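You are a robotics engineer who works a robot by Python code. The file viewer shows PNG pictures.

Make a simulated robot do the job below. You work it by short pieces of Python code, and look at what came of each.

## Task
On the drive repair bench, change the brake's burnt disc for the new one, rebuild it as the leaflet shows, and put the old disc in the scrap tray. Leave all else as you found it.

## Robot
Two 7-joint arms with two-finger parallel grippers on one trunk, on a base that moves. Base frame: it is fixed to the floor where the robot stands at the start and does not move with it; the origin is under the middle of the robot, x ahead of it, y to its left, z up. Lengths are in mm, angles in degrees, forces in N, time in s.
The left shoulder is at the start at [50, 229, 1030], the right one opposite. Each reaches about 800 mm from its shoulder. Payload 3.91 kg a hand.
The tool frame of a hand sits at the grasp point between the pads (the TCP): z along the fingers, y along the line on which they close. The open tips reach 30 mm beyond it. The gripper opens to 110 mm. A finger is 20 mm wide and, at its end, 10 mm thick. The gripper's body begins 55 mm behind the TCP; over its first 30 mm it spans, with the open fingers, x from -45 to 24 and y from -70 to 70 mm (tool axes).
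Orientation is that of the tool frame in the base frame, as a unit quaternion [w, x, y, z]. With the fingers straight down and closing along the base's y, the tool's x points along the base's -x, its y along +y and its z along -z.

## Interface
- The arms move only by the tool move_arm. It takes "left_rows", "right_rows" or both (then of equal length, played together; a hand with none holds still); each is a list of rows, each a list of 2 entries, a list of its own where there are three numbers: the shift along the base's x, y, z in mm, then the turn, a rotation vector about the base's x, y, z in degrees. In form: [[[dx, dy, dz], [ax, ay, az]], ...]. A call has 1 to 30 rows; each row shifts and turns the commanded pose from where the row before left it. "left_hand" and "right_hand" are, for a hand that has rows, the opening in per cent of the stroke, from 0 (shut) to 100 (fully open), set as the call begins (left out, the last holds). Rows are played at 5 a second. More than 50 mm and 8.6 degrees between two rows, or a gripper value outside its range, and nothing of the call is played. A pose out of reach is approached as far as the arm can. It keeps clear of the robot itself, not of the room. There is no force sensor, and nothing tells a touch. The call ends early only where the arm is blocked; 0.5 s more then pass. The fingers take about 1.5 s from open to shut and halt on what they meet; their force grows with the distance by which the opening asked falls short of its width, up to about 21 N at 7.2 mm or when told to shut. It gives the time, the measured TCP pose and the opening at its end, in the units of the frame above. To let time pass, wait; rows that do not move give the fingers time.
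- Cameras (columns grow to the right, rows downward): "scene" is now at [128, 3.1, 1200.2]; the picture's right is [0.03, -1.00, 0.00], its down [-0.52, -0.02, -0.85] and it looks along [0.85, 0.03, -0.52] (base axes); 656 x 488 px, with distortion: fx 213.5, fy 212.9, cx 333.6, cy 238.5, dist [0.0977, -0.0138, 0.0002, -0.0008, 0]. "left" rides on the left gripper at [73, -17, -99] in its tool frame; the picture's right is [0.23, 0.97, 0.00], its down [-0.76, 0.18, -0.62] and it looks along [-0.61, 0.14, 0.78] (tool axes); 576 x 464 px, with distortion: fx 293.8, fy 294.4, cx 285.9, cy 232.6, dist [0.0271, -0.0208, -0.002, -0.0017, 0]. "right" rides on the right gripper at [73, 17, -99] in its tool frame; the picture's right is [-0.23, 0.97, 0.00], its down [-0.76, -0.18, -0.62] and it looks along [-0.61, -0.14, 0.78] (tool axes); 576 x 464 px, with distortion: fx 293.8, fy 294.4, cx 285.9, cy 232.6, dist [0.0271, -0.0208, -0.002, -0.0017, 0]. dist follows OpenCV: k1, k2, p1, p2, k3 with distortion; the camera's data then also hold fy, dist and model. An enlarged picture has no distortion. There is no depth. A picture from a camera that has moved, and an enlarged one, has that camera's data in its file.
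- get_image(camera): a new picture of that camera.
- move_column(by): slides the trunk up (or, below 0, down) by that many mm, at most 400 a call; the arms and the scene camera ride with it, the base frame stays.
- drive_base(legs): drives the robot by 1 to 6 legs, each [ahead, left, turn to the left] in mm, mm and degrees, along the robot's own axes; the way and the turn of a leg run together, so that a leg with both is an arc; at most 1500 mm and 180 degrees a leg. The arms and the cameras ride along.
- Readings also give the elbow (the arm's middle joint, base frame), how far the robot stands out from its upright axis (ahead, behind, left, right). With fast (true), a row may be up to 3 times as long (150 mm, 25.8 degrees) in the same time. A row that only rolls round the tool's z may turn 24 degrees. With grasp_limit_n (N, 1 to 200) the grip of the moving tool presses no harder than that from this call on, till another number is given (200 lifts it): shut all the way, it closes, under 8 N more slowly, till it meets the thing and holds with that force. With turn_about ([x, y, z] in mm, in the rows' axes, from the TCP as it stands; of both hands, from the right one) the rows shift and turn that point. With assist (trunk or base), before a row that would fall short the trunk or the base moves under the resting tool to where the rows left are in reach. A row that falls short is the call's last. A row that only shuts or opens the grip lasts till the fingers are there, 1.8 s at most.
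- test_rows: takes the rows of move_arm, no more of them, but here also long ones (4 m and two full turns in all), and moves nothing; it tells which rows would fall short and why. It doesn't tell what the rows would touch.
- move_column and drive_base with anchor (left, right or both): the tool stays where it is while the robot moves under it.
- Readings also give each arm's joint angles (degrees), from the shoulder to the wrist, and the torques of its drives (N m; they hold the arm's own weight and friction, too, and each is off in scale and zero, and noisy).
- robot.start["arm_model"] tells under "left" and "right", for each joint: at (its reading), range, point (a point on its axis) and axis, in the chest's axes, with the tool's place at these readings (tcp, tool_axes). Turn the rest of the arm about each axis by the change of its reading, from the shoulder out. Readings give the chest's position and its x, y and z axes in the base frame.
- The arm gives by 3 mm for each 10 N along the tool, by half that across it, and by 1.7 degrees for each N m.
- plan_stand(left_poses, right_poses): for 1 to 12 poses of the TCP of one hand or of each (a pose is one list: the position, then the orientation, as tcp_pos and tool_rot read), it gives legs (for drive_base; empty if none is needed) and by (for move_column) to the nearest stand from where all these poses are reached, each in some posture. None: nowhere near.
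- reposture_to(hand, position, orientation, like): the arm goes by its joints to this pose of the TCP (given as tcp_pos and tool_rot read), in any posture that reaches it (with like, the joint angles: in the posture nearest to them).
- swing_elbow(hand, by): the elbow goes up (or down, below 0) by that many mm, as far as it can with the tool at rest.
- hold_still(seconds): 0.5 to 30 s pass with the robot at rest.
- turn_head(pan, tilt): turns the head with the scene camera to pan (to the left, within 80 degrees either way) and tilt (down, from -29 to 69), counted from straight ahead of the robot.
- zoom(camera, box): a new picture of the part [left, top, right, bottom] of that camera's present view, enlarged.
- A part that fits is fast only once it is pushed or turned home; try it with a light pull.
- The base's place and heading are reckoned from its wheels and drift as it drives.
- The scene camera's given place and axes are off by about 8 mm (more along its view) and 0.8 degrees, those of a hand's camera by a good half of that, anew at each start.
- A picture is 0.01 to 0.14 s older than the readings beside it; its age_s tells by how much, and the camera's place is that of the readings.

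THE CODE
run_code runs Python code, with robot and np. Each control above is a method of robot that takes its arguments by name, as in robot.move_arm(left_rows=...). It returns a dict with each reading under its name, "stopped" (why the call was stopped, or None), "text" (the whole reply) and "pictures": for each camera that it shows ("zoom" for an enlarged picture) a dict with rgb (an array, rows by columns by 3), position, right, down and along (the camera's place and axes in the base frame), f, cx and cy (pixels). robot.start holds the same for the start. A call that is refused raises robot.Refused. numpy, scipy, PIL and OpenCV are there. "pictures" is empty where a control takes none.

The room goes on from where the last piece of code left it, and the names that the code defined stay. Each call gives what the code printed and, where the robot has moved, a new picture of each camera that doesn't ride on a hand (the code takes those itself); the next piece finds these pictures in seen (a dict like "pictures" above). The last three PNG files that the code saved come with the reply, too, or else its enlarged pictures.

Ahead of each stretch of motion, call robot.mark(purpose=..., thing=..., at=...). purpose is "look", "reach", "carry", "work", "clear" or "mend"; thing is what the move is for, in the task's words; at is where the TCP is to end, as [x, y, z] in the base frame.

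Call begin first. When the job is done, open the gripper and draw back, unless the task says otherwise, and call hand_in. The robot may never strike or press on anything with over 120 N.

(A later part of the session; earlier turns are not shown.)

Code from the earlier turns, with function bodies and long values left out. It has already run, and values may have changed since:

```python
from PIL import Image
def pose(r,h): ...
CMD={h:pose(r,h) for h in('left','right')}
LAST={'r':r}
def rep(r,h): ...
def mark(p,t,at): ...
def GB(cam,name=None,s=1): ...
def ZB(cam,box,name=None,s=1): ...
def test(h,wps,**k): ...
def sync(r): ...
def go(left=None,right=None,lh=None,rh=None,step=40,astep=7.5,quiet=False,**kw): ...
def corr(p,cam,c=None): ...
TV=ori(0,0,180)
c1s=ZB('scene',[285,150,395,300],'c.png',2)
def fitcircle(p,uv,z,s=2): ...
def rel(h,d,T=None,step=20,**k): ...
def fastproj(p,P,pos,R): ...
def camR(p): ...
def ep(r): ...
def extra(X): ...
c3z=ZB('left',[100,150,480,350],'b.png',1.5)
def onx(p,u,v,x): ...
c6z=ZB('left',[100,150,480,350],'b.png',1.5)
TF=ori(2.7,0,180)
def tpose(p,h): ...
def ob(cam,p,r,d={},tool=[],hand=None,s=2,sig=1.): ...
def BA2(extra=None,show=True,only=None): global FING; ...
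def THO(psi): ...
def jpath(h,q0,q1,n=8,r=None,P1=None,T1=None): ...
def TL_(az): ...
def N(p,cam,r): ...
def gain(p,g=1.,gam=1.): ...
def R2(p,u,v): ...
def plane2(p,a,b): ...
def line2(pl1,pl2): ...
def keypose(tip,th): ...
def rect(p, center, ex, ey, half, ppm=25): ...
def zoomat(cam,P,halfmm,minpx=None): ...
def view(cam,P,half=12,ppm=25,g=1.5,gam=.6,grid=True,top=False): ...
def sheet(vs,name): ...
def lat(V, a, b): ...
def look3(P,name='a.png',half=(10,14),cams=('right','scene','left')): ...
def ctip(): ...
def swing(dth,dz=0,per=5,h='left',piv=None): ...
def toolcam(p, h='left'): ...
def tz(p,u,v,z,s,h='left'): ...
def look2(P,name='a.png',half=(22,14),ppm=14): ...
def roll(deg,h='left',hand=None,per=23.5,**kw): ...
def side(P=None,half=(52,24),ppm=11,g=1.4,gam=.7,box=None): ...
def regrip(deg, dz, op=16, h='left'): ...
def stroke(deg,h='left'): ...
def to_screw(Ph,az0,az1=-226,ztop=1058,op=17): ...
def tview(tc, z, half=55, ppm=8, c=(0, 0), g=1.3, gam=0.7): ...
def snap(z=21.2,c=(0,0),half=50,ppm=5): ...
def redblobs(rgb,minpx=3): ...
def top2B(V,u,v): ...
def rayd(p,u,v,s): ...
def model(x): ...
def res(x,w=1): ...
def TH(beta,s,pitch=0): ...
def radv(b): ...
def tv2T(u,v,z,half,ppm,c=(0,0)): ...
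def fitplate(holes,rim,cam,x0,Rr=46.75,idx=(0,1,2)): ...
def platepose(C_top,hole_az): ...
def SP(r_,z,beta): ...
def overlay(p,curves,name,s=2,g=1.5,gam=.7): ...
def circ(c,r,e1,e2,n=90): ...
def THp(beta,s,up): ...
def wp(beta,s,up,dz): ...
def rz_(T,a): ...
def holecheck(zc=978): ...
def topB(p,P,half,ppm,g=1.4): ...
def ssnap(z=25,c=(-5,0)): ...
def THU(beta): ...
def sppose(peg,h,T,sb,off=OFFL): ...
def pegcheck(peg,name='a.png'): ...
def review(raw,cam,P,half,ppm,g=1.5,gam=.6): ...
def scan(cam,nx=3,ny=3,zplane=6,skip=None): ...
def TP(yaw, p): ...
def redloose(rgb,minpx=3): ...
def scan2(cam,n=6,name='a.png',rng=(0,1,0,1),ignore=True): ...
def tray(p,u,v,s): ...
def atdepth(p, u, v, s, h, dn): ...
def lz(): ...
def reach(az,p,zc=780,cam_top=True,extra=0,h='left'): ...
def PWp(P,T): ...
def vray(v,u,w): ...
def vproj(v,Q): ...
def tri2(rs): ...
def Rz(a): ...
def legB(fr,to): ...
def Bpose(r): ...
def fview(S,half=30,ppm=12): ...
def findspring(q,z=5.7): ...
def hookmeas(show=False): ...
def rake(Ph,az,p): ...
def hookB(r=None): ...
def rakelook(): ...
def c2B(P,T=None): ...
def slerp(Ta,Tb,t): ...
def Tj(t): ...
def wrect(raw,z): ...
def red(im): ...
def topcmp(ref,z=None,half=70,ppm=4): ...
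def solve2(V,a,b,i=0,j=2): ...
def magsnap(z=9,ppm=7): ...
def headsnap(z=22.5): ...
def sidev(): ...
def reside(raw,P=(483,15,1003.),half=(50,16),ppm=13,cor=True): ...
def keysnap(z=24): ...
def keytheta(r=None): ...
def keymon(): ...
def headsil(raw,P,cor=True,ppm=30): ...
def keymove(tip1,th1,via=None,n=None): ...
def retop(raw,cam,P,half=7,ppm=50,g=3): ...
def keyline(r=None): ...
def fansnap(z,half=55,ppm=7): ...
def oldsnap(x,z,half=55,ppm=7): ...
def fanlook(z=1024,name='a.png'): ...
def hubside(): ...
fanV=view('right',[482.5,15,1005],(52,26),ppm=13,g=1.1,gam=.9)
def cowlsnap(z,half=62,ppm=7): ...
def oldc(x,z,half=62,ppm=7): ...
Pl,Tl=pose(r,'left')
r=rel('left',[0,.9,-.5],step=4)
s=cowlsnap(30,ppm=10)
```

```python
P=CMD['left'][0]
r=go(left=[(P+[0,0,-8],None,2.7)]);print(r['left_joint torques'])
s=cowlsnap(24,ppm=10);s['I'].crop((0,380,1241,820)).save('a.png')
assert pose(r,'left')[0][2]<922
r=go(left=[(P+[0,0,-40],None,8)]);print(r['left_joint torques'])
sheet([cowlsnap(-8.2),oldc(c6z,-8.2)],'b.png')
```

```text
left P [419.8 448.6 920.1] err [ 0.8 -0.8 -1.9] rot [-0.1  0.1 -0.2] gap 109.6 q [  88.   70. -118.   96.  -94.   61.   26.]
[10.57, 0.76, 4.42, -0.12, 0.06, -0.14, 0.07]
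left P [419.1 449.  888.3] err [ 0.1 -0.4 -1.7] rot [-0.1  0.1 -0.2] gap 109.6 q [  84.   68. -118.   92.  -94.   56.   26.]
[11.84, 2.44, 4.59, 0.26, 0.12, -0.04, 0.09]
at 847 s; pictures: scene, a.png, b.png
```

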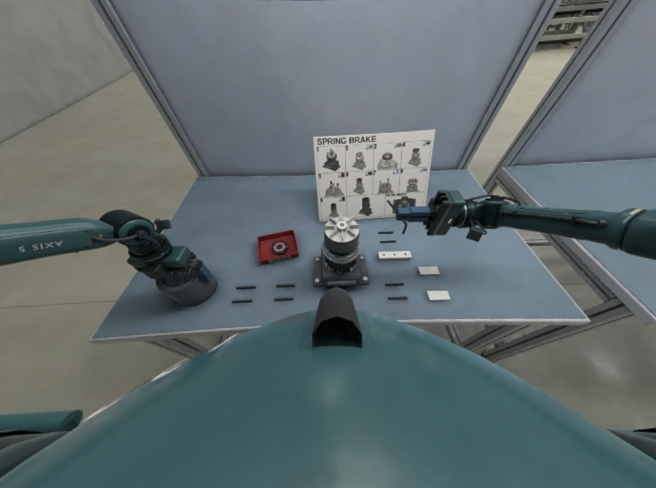

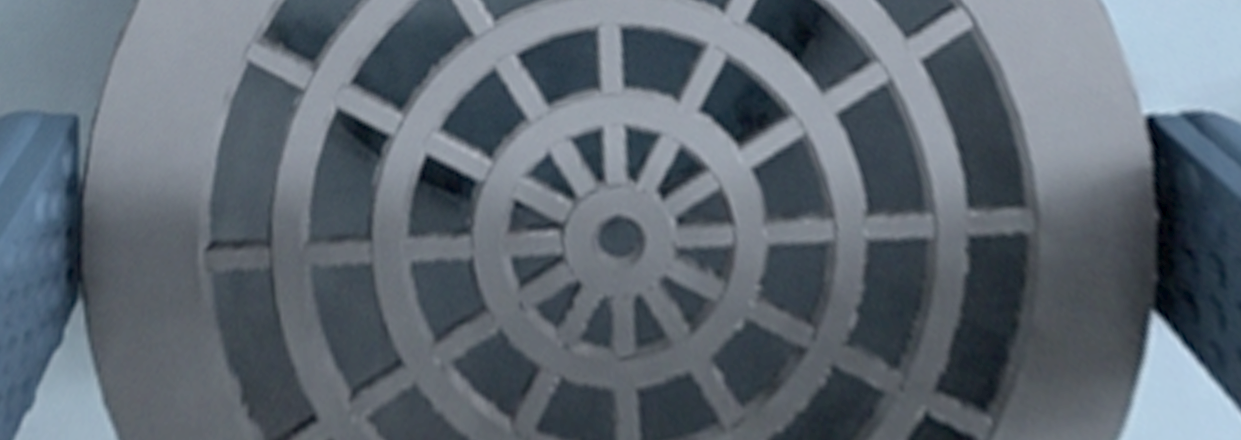

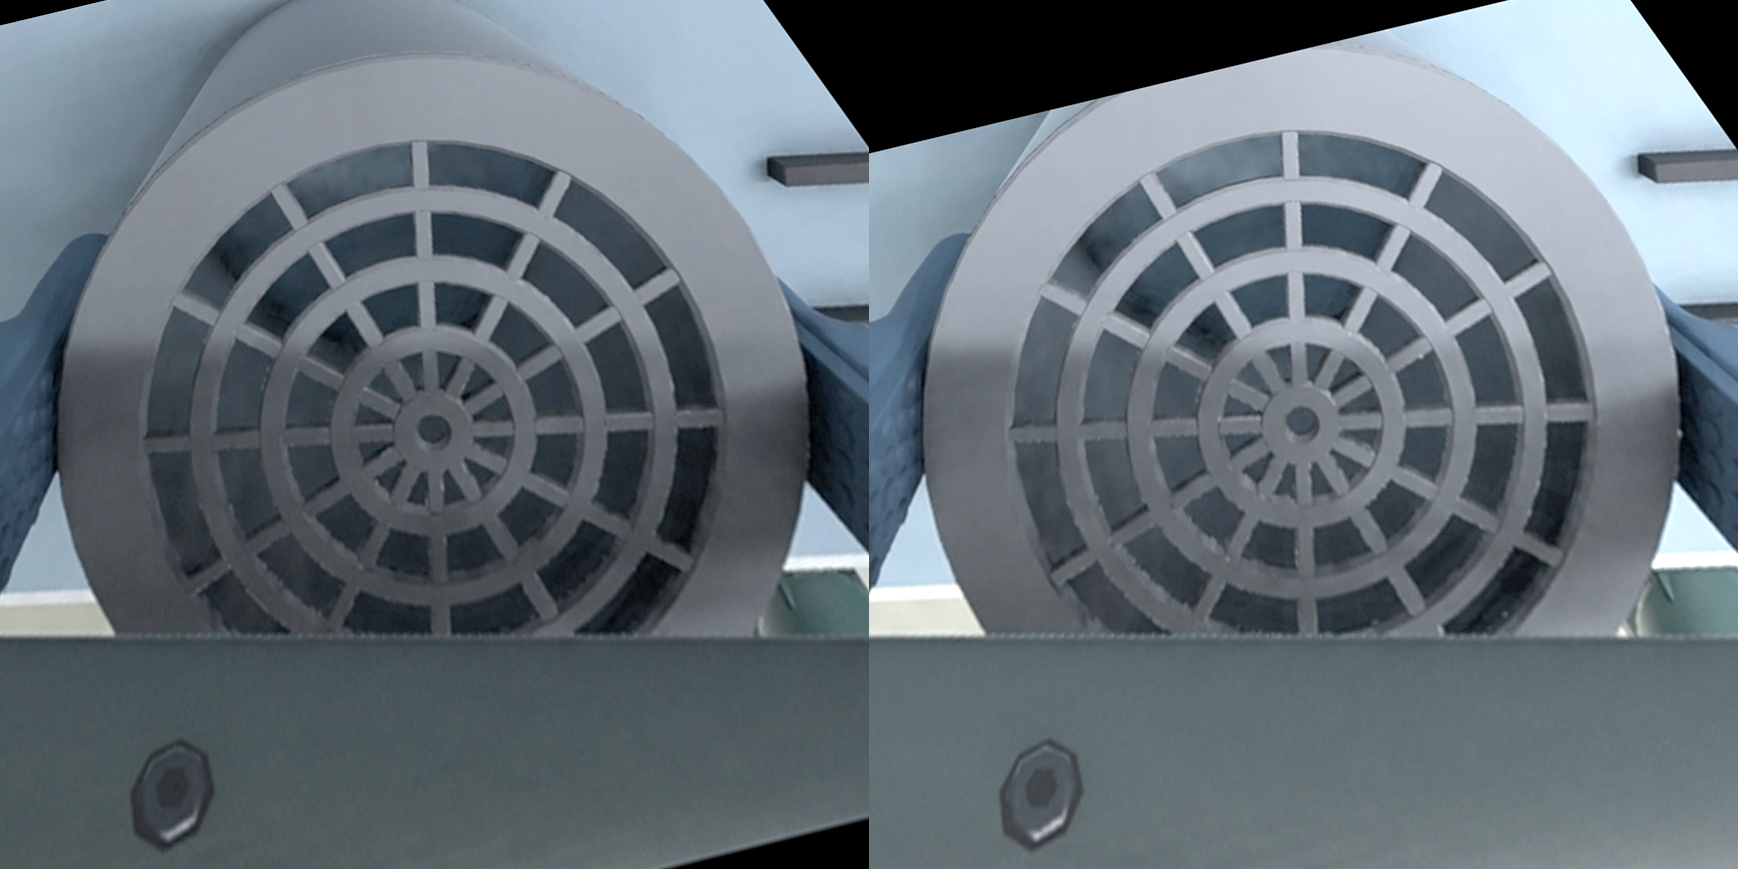

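```python
r=go(left=[(None,None)],lh=0,grasp_limit_n=200)
mark('carry','cowl',(481.8,15.2,1024))
r=rel('left',[0,0,22],step=11);c_a=cowlsnap(-7.4)
assert r['left_finger_gap']>100
w=[((425,390,1010),TV,35),((460,170,1135),TV,38),((478,45,1142),TV,25),((481.8,15.2,1126),TV,9)]
test('left',[x[:2] for x in w]);r=go(left=w)
sheet([c_a,cowlsnap(-7.4)],'b.png')
V=[view('right',[482.5,15,1020],(62,30),ppm=8,g=1.3,gam=.8),view('scene',[482.5,15,1010],(62,55),ppm=7,g=1.3,gam=.8)];sheet(V,'a.png')
```

```text
left P [419.2 449.3 888.3] err [ 0.2 -0.1 -1.7] rot [-0.1  0.1 -0.2] gap 107.5 q [  84.   68. -118.   92.  -94.   56.   26.]
left P [419.6 449.4 910.9] err [ 0.6 -0.  -1.1] rot [-0.1  0.1 -0.2] gap 107.5 q [  86.   70. -117.   95.  -94.   60.   26.]
every row is in reach
left P [ 480.8   14.7 1124.9] err [-1.  -0.5 -1.1] rot [-0.1  0.1 -0.2] gap 107.5 q [ 104.    8. -101.   80.  -74.   84.   69.]
at 853 s; pictures: scene, b.png, a.png
```

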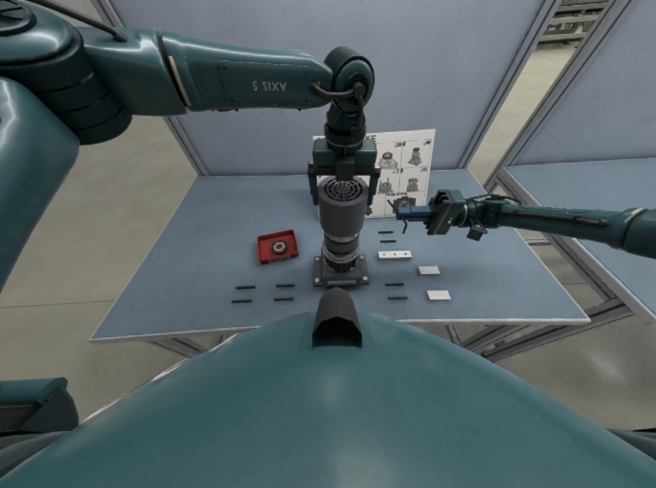

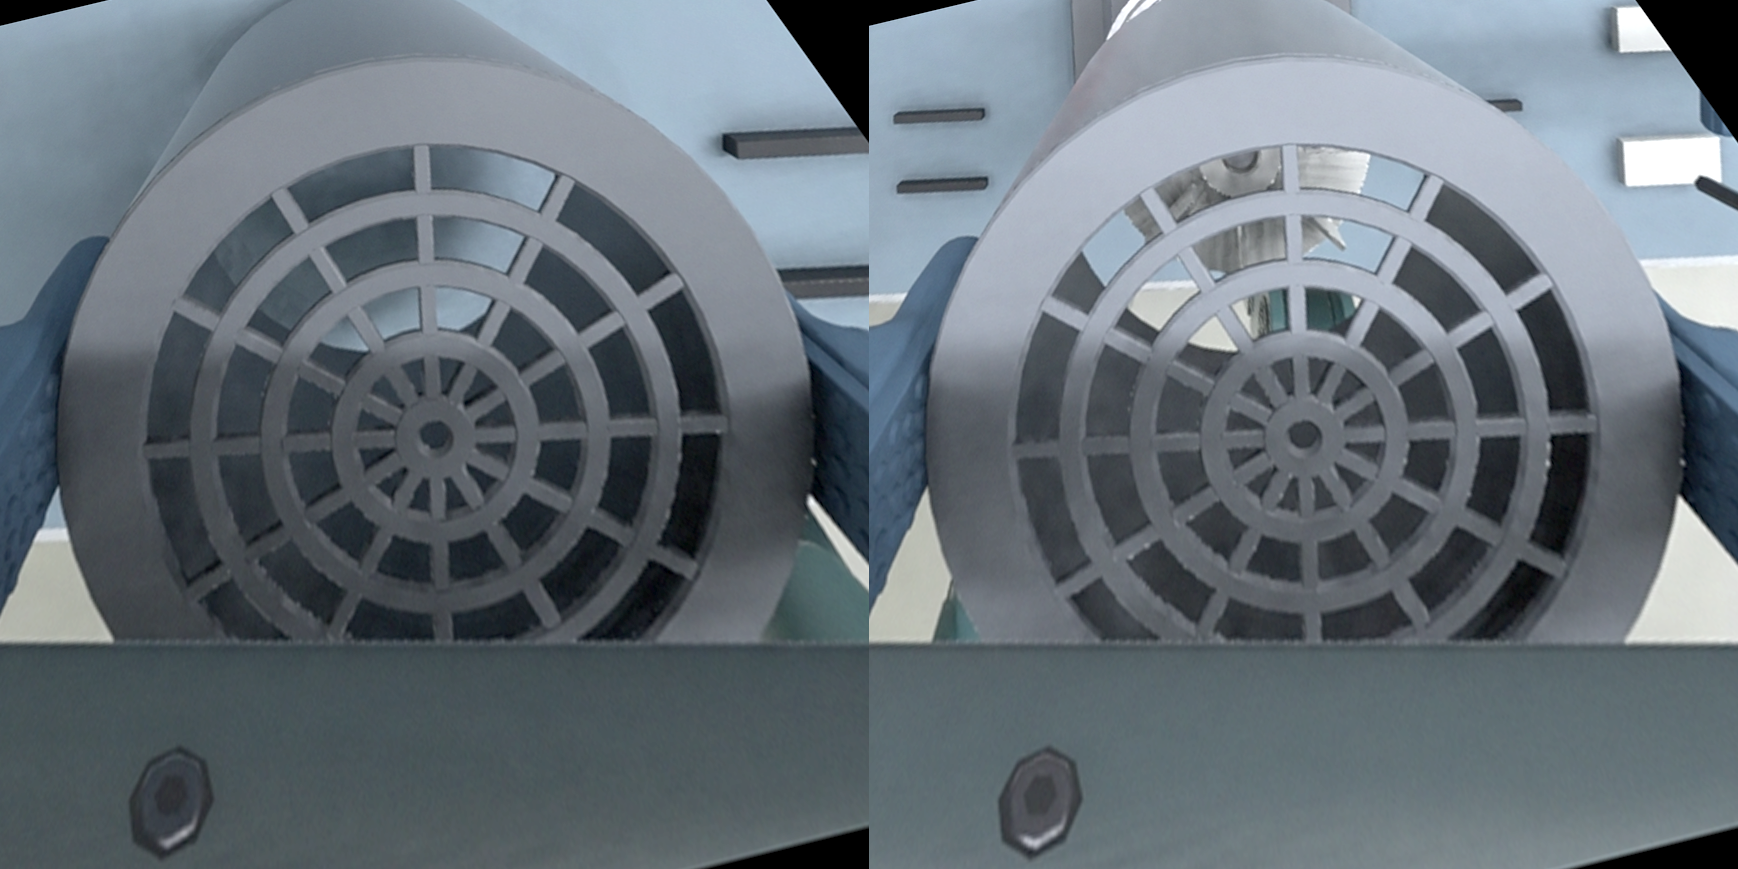

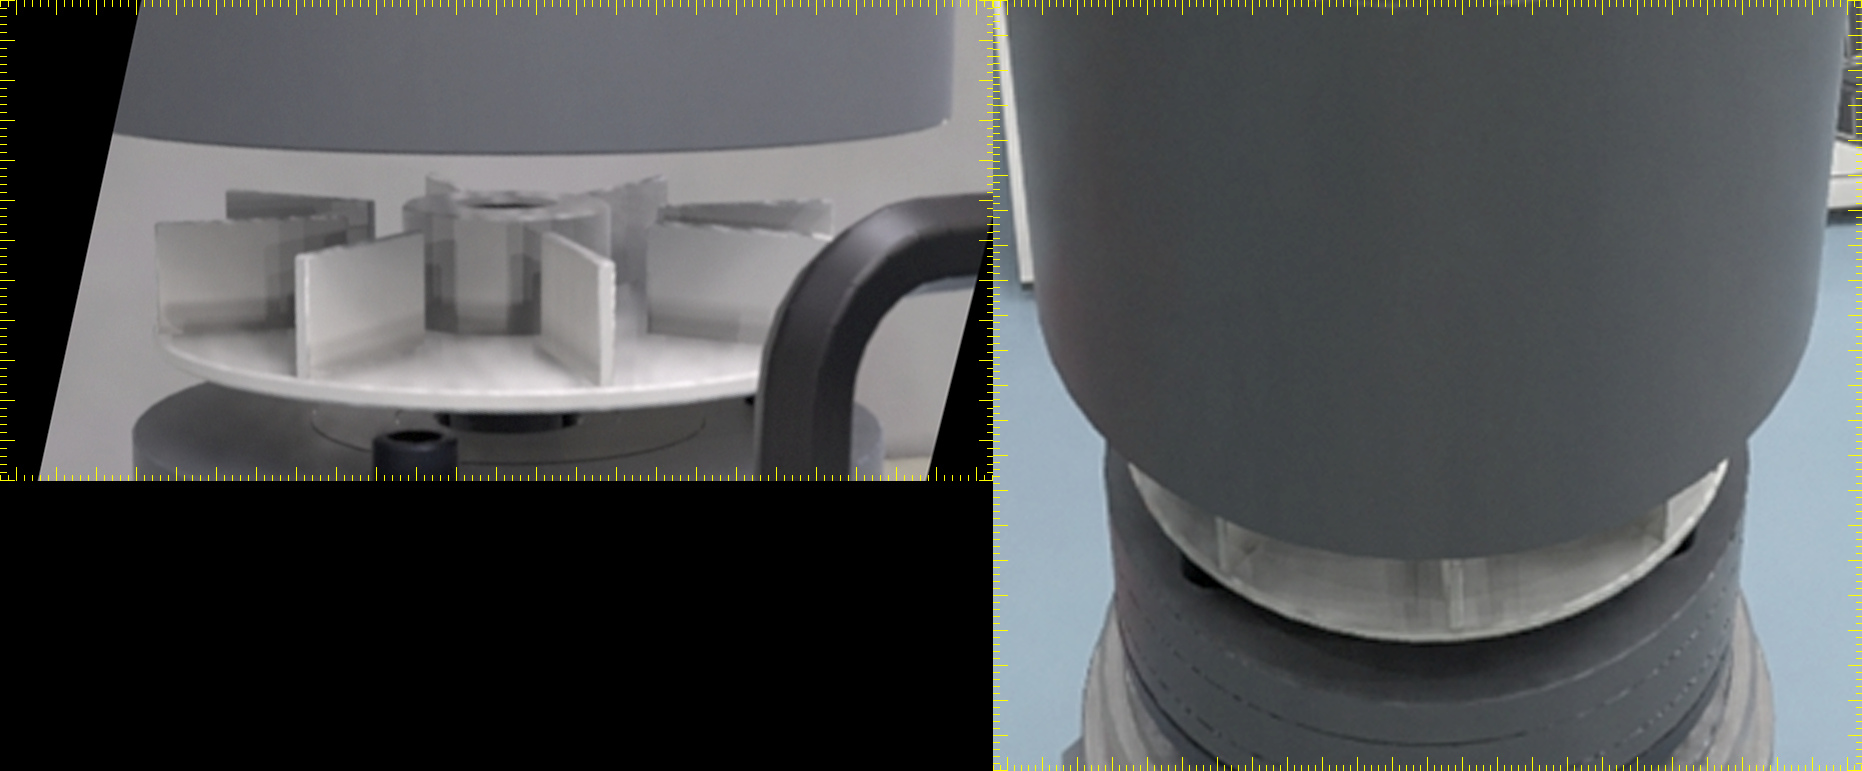

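```python
mark('work','cowl (press on)',(481.5,15.2,1024))
r=go(left=[(CMD['left'][0]+[-.3,0,-80],None,11)]);print(r['left_joint torques'])
def cowllook(name='a.png'):
    V=[view('right',[482.5,15,955],(64,32),ppm=8,g=1.3,gam=.8),view('scene',[482.5,15,945],(62,50),ppm=7,g=1.3,gam=.8)];sheet(V,name);return V
V=cowllook()
```

```text
left P [ 481.5   15.6 1045.1] err [-0.   0.4 -0.9] rot [-0.1  0.1 -0.2] gap 107.5 q [  97.    8. -106.   81.  -80.   77.   70.]
[17.24, 1.68, 5.42, -0.07, 0.1, -0.07, 0.01]
at 855 s; pictures: scene, a.png
```

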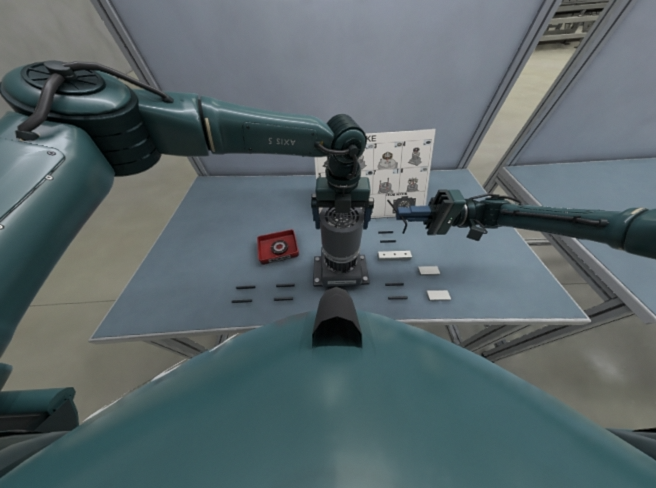

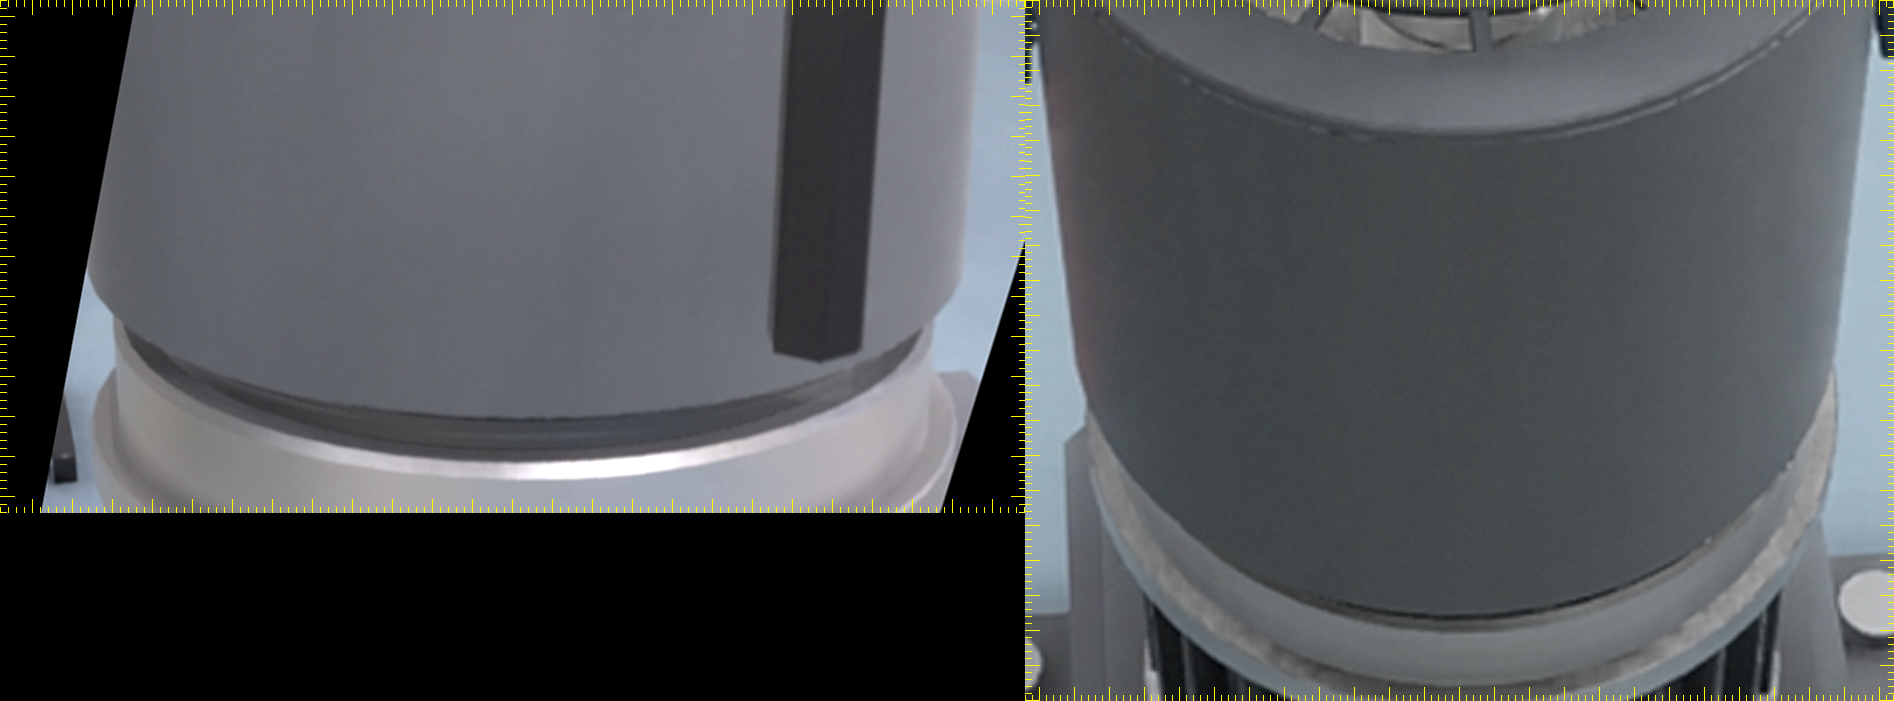

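```python
P=CMD['left'][0]
r=go(left=[(P+[0,-.7,-4],None,4),(P+[0,-.7,-22],None,3)]);print(r['left_joint torques'])
V=cowllook();sheet([cowlsnap(-7.4),oldc(c3z,-8.2)],'b.png')
```

```text
left P [ 481.5   14.9 1025.7] err [0.  0.4 1.7] rot [-0.1  0.1 -0.3] gap 107.5 q [  96.    7. -108.   80.  -81.   74.   70.]
[15.39, 1.25, 3.29, -1.44, -0.23, 0.35, 0.19]
at 857 s; pictures: scene, a.png, b.png
```

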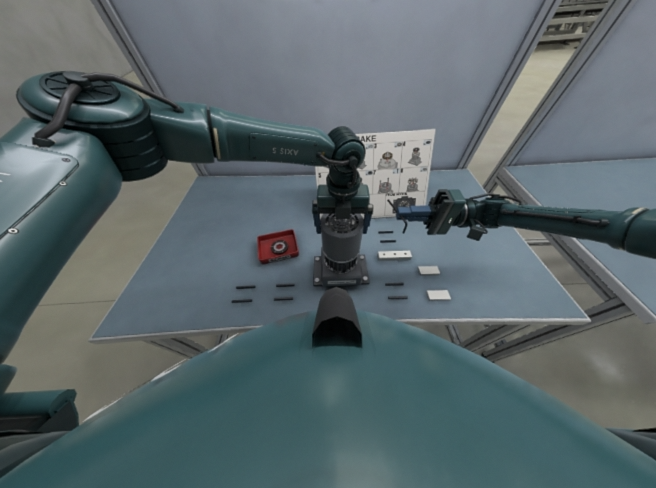

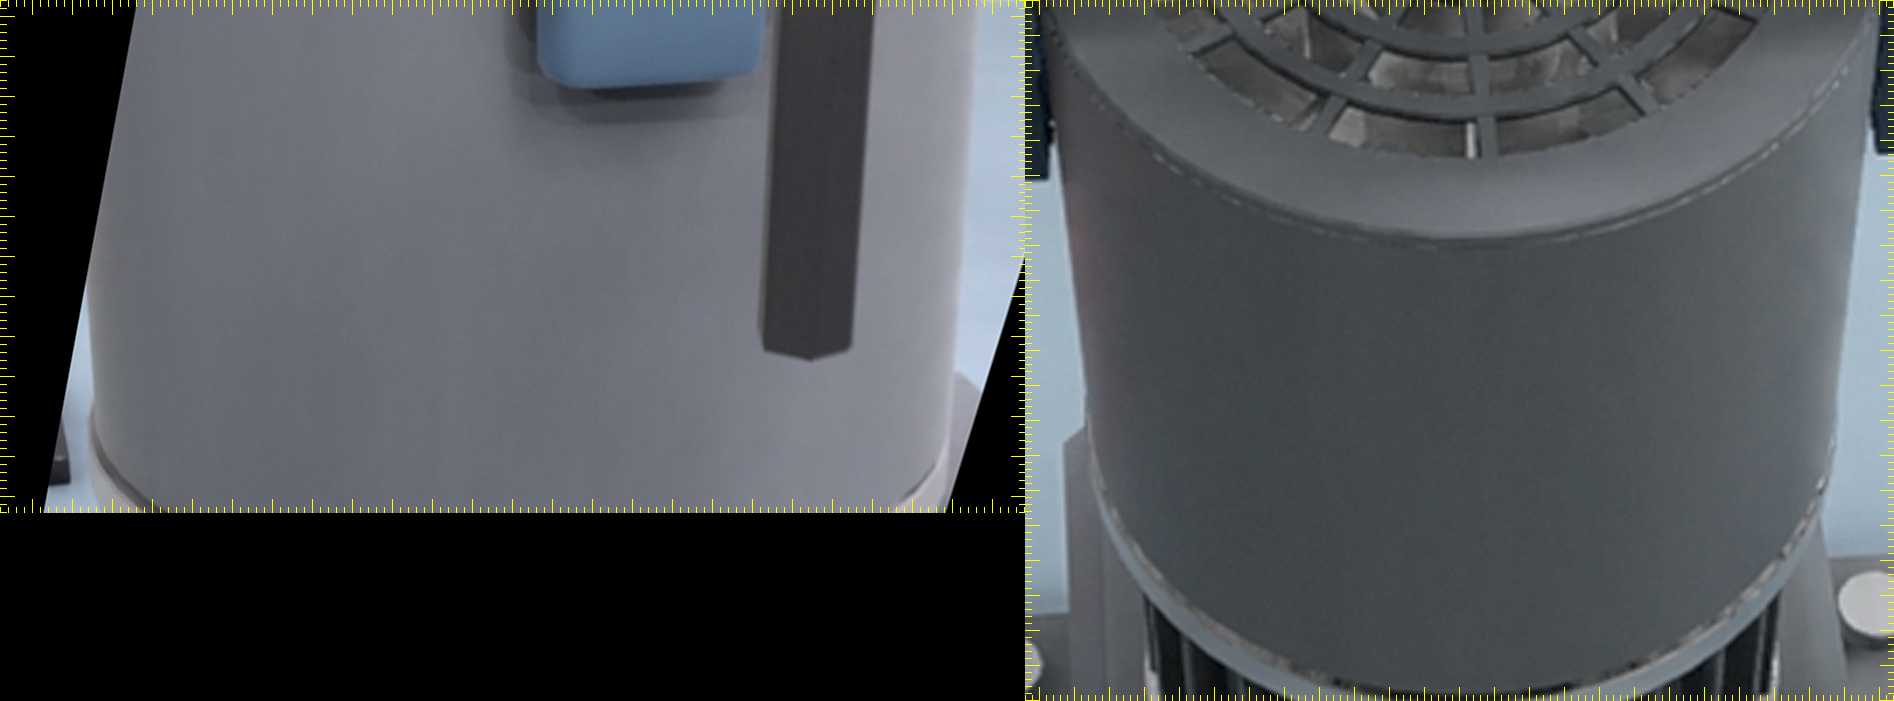

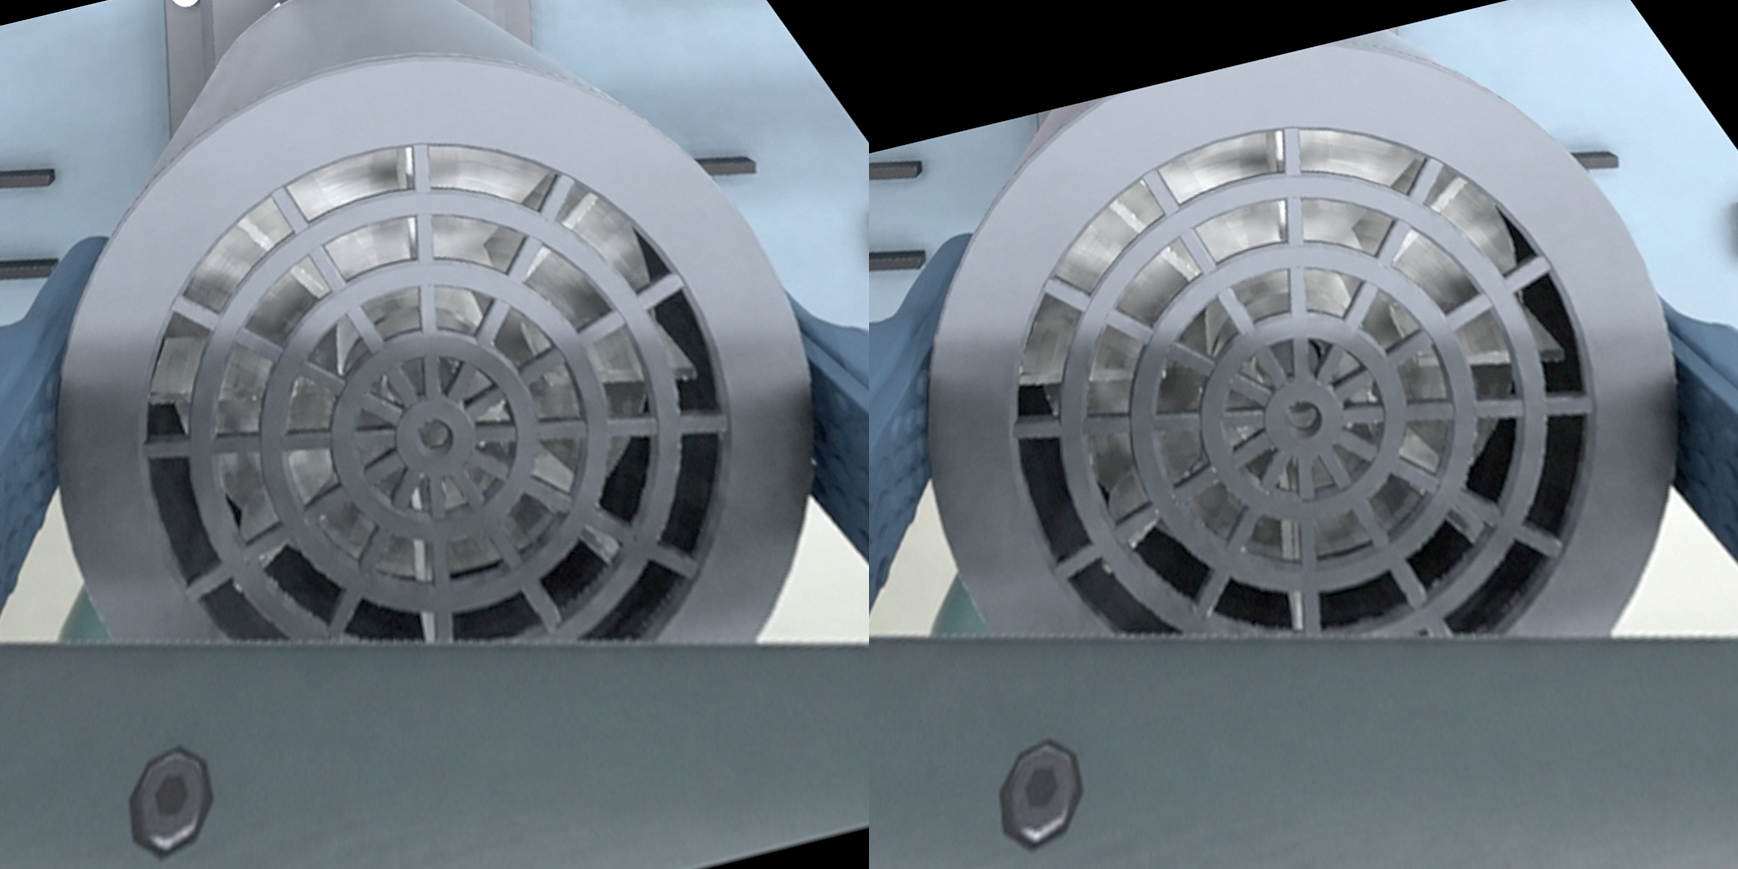

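```python
def seam(): return view('right',[472,-38,937],(22,10),ppm=20,g=1.5,gam=.7)
s0_=seam()
r=rel('left',[0,0,-5],step=1.7);print(r['left_joint torques']);s1_=seam()
sheet([s0_,s1_],'a.png')
def resc(raw,P=(482.5,15,945),half=(62,50),ppm=7):
    p=corr(raw,'scene');p.pop('_R',None);P=np.array(P,float);d=P-p['position'];d/=np.linalg.norm(d);ex=np.cross(d,[0,0,1.]);ex/=np.linalg.norm(ex);ey=np.cross(ex,d)
    return dict(I=Image.fromarray((np.clip(rect(p,P,ex,ey,half,ppm)/255.*1.3,0,1)**.8*255).astype(np.uint8)))
sheet([view('scene',[482.5,15,925],(62,50),ppm=7,g=1.3,gam=.8),resc(c1s,P=(482.5,15,925))],'b.png')
```

```text
left P [ 480.4   15.6 1023.7] err [-1.1  1.1  4.7] rot [ 0.   0.  -0.3] gap 107.5 q [  96.    7. -108.   80.  -81.   74.   70.]
[12.11, 0.81, 2.38, -1.26, -0.54, -0.8, -0.08]
at 858 s; pictures: scene, a.png, b.png
```

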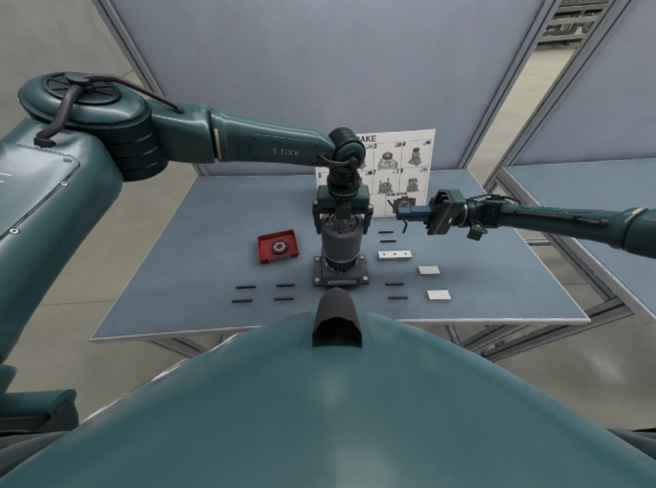

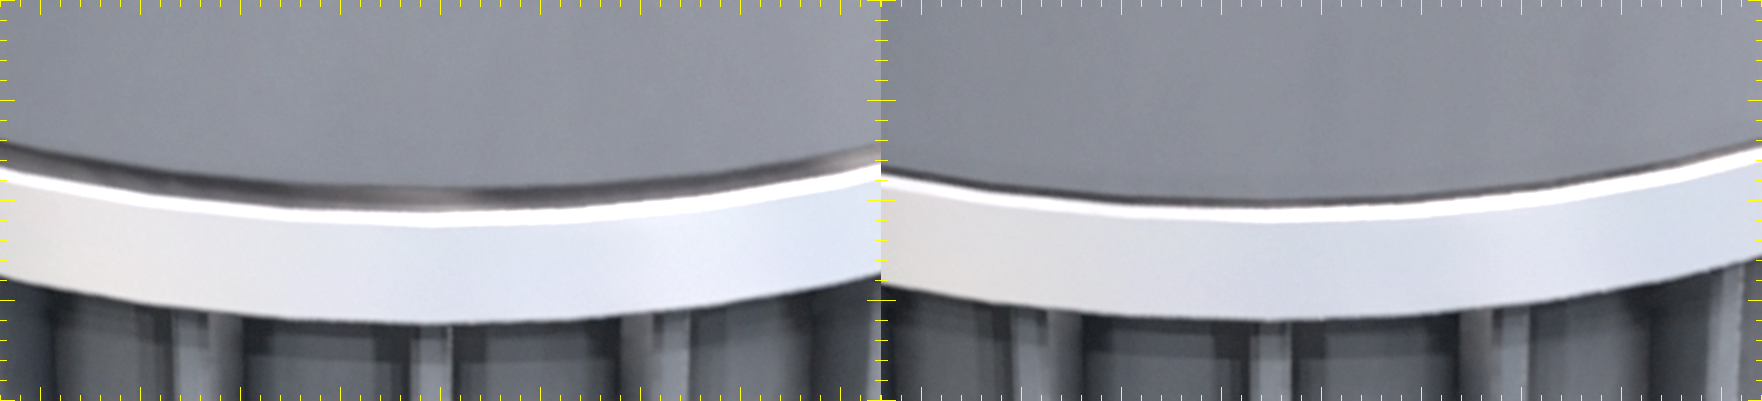

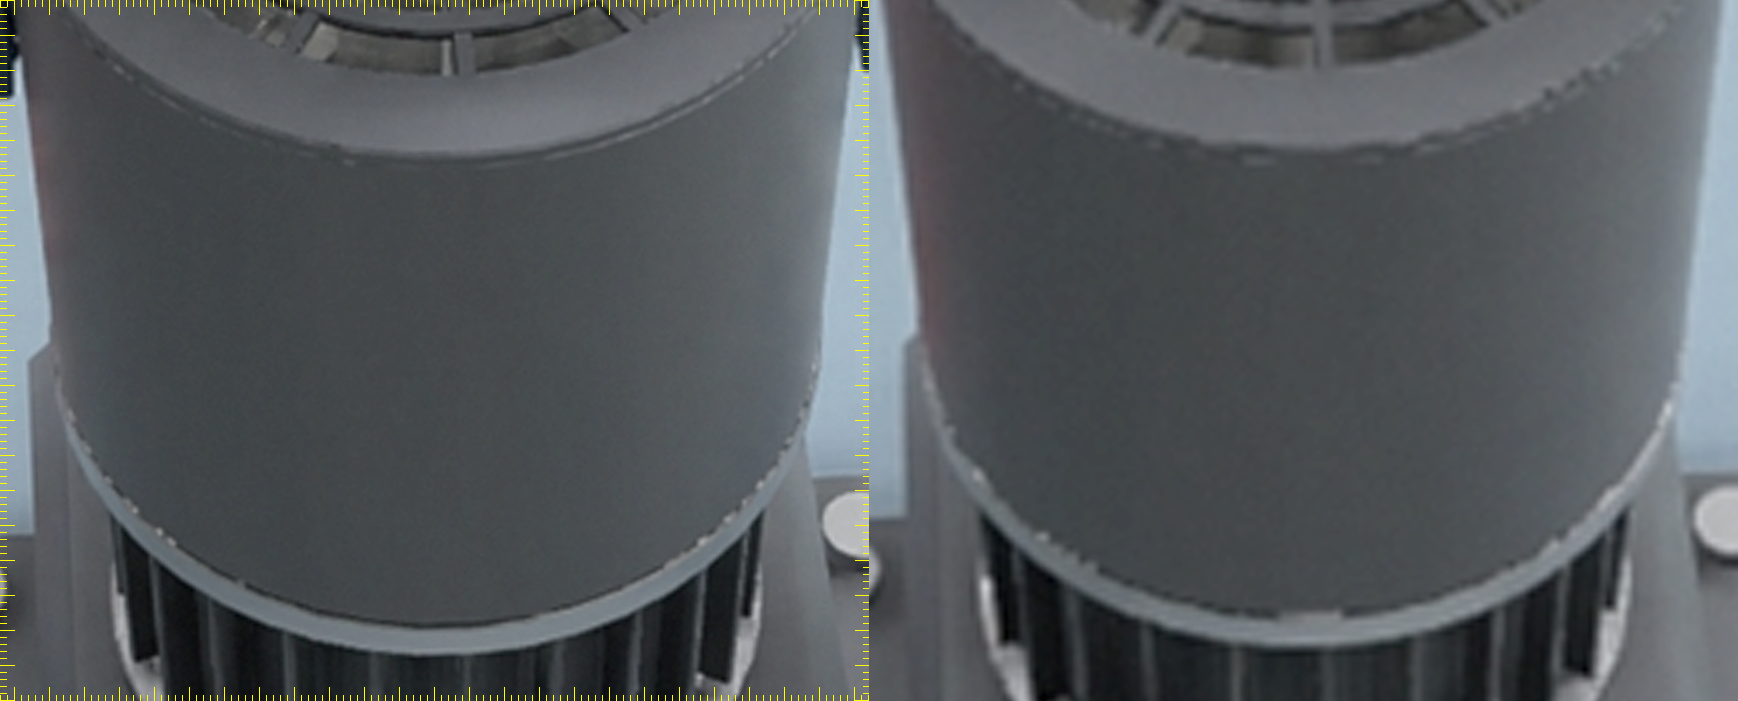

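```python
import inspect
print(CMD['left'][0], CMD['right'][0])
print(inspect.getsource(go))
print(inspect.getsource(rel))
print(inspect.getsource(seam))
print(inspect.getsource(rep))
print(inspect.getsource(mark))
r=LAST['r']; print(r['text'][:2500])
```

```text
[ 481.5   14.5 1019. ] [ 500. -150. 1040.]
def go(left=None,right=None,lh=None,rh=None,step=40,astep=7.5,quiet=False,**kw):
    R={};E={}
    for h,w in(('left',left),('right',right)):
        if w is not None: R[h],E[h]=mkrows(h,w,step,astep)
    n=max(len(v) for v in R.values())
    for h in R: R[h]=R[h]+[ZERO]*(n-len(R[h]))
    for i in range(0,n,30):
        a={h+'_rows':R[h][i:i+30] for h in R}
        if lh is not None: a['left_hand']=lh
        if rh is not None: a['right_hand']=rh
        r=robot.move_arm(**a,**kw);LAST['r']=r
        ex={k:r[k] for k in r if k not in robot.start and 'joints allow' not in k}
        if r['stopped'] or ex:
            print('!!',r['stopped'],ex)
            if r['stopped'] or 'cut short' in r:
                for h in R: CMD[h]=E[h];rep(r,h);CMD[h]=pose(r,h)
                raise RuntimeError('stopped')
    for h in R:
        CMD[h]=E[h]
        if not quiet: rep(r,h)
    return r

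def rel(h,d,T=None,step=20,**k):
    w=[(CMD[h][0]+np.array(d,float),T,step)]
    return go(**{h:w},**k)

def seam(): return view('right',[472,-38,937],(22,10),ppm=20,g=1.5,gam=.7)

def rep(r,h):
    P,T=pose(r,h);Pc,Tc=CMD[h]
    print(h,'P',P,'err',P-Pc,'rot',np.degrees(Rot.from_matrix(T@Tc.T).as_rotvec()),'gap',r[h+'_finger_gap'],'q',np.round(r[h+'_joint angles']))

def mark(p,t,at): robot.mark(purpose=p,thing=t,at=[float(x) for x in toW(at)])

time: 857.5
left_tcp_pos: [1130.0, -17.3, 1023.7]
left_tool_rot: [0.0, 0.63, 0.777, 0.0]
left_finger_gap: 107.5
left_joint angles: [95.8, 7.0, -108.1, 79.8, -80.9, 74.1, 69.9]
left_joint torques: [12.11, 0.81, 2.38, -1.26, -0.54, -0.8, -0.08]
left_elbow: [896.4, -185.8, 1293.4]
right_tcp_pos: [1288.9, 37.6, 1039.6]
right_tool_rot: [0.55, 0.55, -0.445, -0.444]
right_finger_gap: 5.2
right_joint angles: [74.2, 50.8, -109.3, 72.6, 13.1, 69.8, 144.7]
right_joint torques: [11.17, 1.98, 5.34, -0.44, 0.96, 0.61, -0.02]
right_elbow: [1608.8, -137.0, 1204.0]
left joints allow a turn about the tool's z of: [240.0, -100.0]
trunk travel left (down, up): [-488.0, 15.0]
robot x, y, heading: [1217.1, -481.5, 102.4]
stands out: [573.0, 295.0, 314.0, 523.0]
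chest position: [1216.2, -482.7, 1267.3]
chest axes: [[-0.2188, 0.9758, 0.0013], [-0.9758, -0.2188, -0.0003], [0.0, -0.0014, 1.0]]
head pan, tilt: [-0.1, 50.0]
at 858 s; pictures: none, as the robot has not moved
```

```python
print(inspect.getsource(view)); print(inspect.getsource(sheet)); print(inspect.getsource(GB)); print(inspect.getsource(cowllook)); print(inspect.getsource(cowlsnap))
S0=seam()
sheet([S0],'seam_a')
p=GB('scene','scene_a',2)
p=GB('right','right_a',2)
```

```text
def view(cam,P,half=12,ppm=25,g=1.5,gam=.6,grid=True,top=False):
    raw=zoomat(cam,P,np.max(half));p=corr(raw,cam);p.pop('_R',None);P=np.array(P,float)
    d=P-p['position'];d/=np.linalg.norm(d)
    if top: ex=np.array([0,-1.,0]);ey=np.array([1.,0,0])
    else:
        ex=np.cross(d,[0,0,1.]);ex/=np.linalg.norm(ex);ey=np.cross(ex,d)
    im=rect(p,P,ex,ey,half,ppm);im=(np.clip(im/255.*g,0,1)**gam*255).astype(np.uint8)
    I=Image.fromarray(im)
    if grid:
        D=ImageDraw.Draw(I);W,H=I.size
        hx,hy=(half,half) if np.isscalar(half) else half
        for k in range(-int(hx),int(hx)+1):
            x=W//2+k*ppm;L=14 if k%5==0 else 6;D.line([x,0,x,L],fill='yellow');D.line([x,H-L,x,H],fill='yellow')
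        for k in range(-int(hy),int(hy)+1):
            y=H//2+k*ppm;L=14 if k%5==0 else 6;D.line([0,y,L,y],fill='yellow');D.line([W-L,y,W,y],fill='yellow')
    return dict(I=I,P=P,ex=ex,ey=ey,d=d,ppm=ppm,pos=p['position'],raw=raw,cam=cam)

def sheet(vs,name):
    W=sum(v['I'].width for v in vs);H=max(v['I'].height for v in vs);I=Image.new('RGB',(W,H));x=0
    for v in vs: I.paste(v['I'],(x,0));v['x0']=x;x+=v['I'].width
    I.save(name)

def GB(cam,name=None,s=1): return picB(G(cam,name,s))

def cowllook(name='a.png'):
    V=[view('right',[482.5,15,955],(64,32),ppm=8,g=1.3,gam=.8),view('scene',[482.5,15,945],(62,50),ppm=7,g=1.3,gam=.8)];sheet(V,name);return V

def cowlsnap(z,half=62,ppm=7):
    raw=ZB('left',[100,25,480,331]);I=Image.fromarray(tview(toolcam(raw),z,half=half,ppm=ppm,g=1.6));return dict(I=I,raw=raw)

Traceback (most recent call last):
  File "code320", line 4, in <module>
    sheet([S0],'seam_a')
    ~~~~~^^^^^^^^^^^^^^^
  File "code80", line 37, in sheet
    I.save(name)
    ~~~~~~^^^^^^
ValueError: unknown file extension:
at 858 s; pictures: 1858_zoom.png
```

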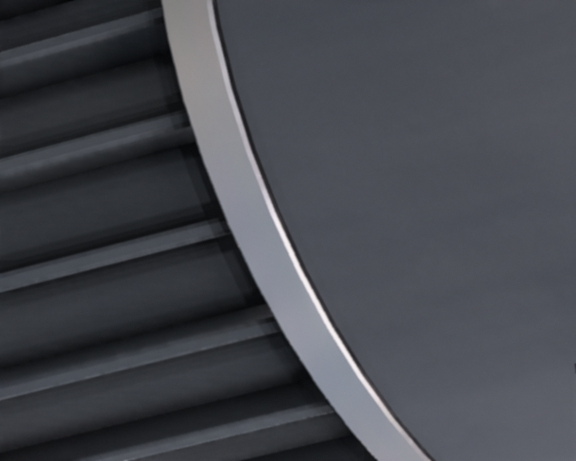

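```python
S0=seam()
sheet([S0],'seam_a.png')
p=GB('scene','scene_a.png',2)
p=GB('right','right_a.png',2)
```

```text
at 858 s; pictures: seam_a.png, scene_a.png, right_a.png
```

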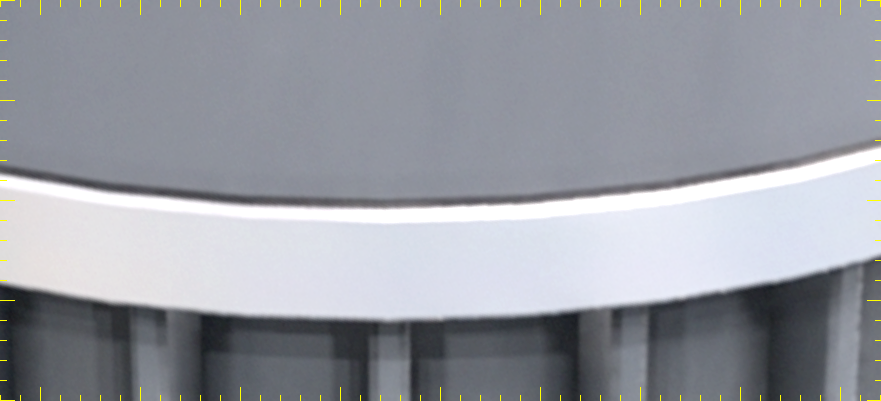

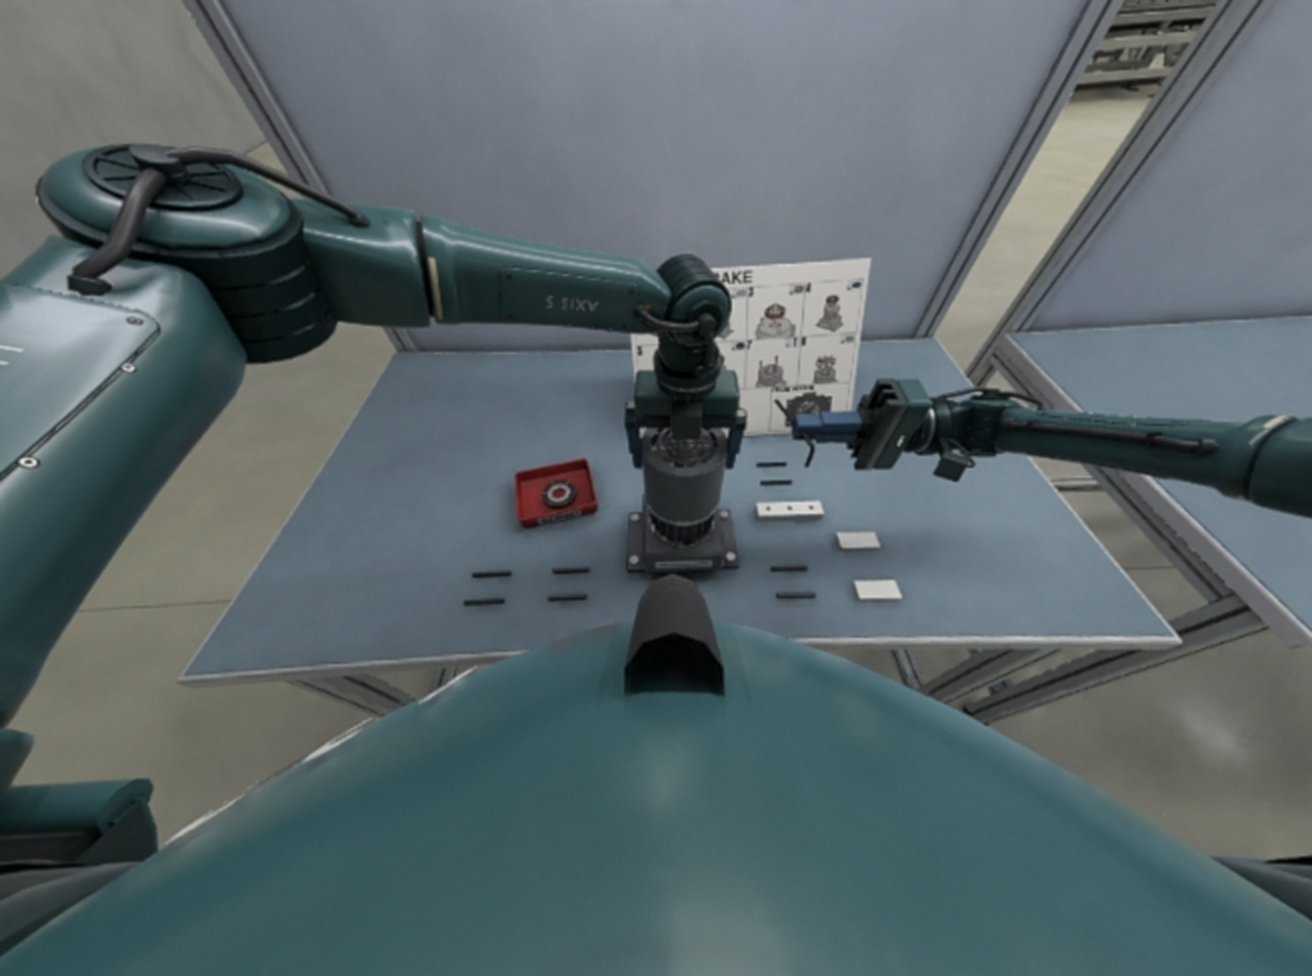

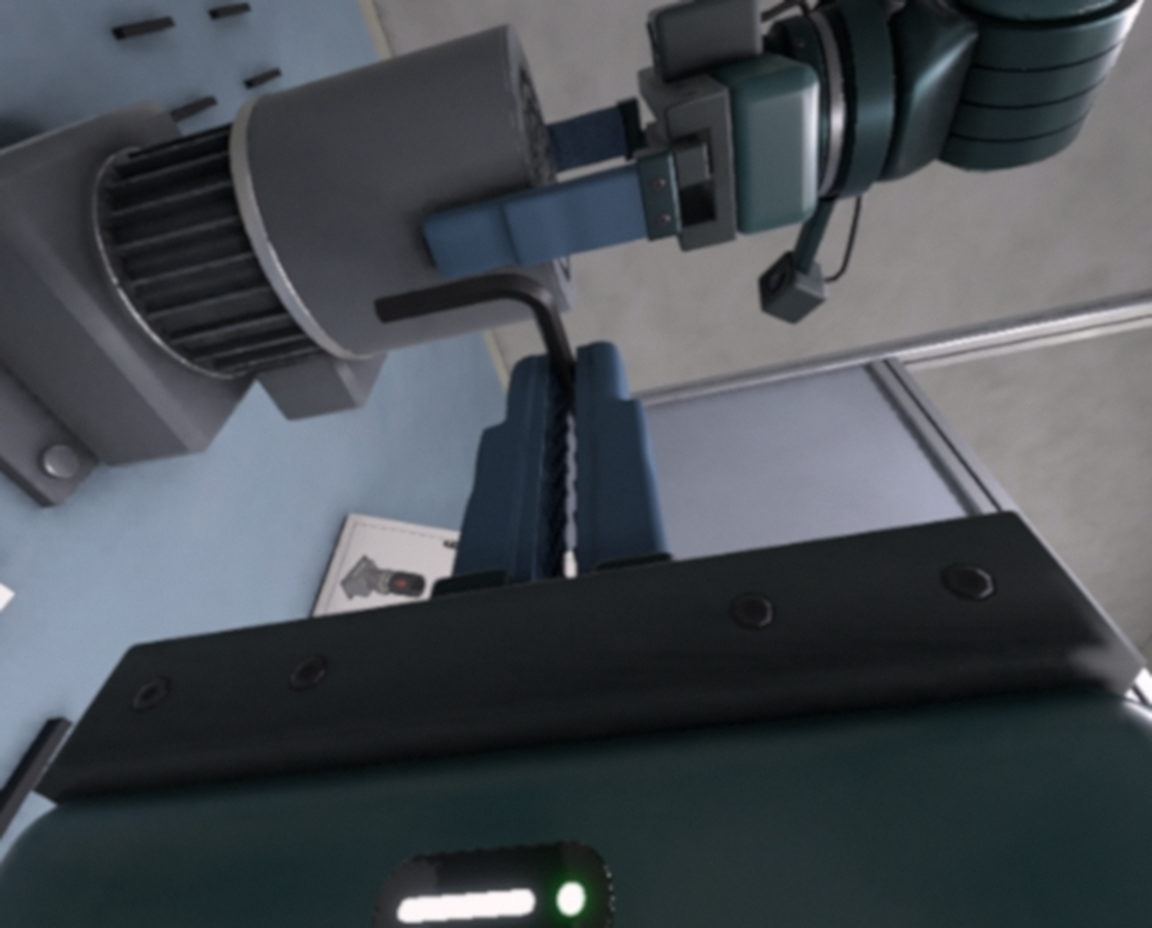

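```python
mark('work','fan cowl: press it home',[481.5,14.5,1022])
r=rel('left',[0,0,-2.5],step=1.25)
print(r['left_joint torques'])
S1=seam()
sheet([S0,S1],'seam_b.png')
```

```text
left P [ 480.4   15.6 1023.7] err [-1.1  1.1  7.2] rot [ 0.   0.  -0.3] gap 107.5 q [  96.    7. -108.   80.  -81.   74.   70.]
[10.39, 0.73, 1.57, -1.36, -0.6, -1.04, -0.02]
at 858 s; pictures: scene, seam_b.png
```

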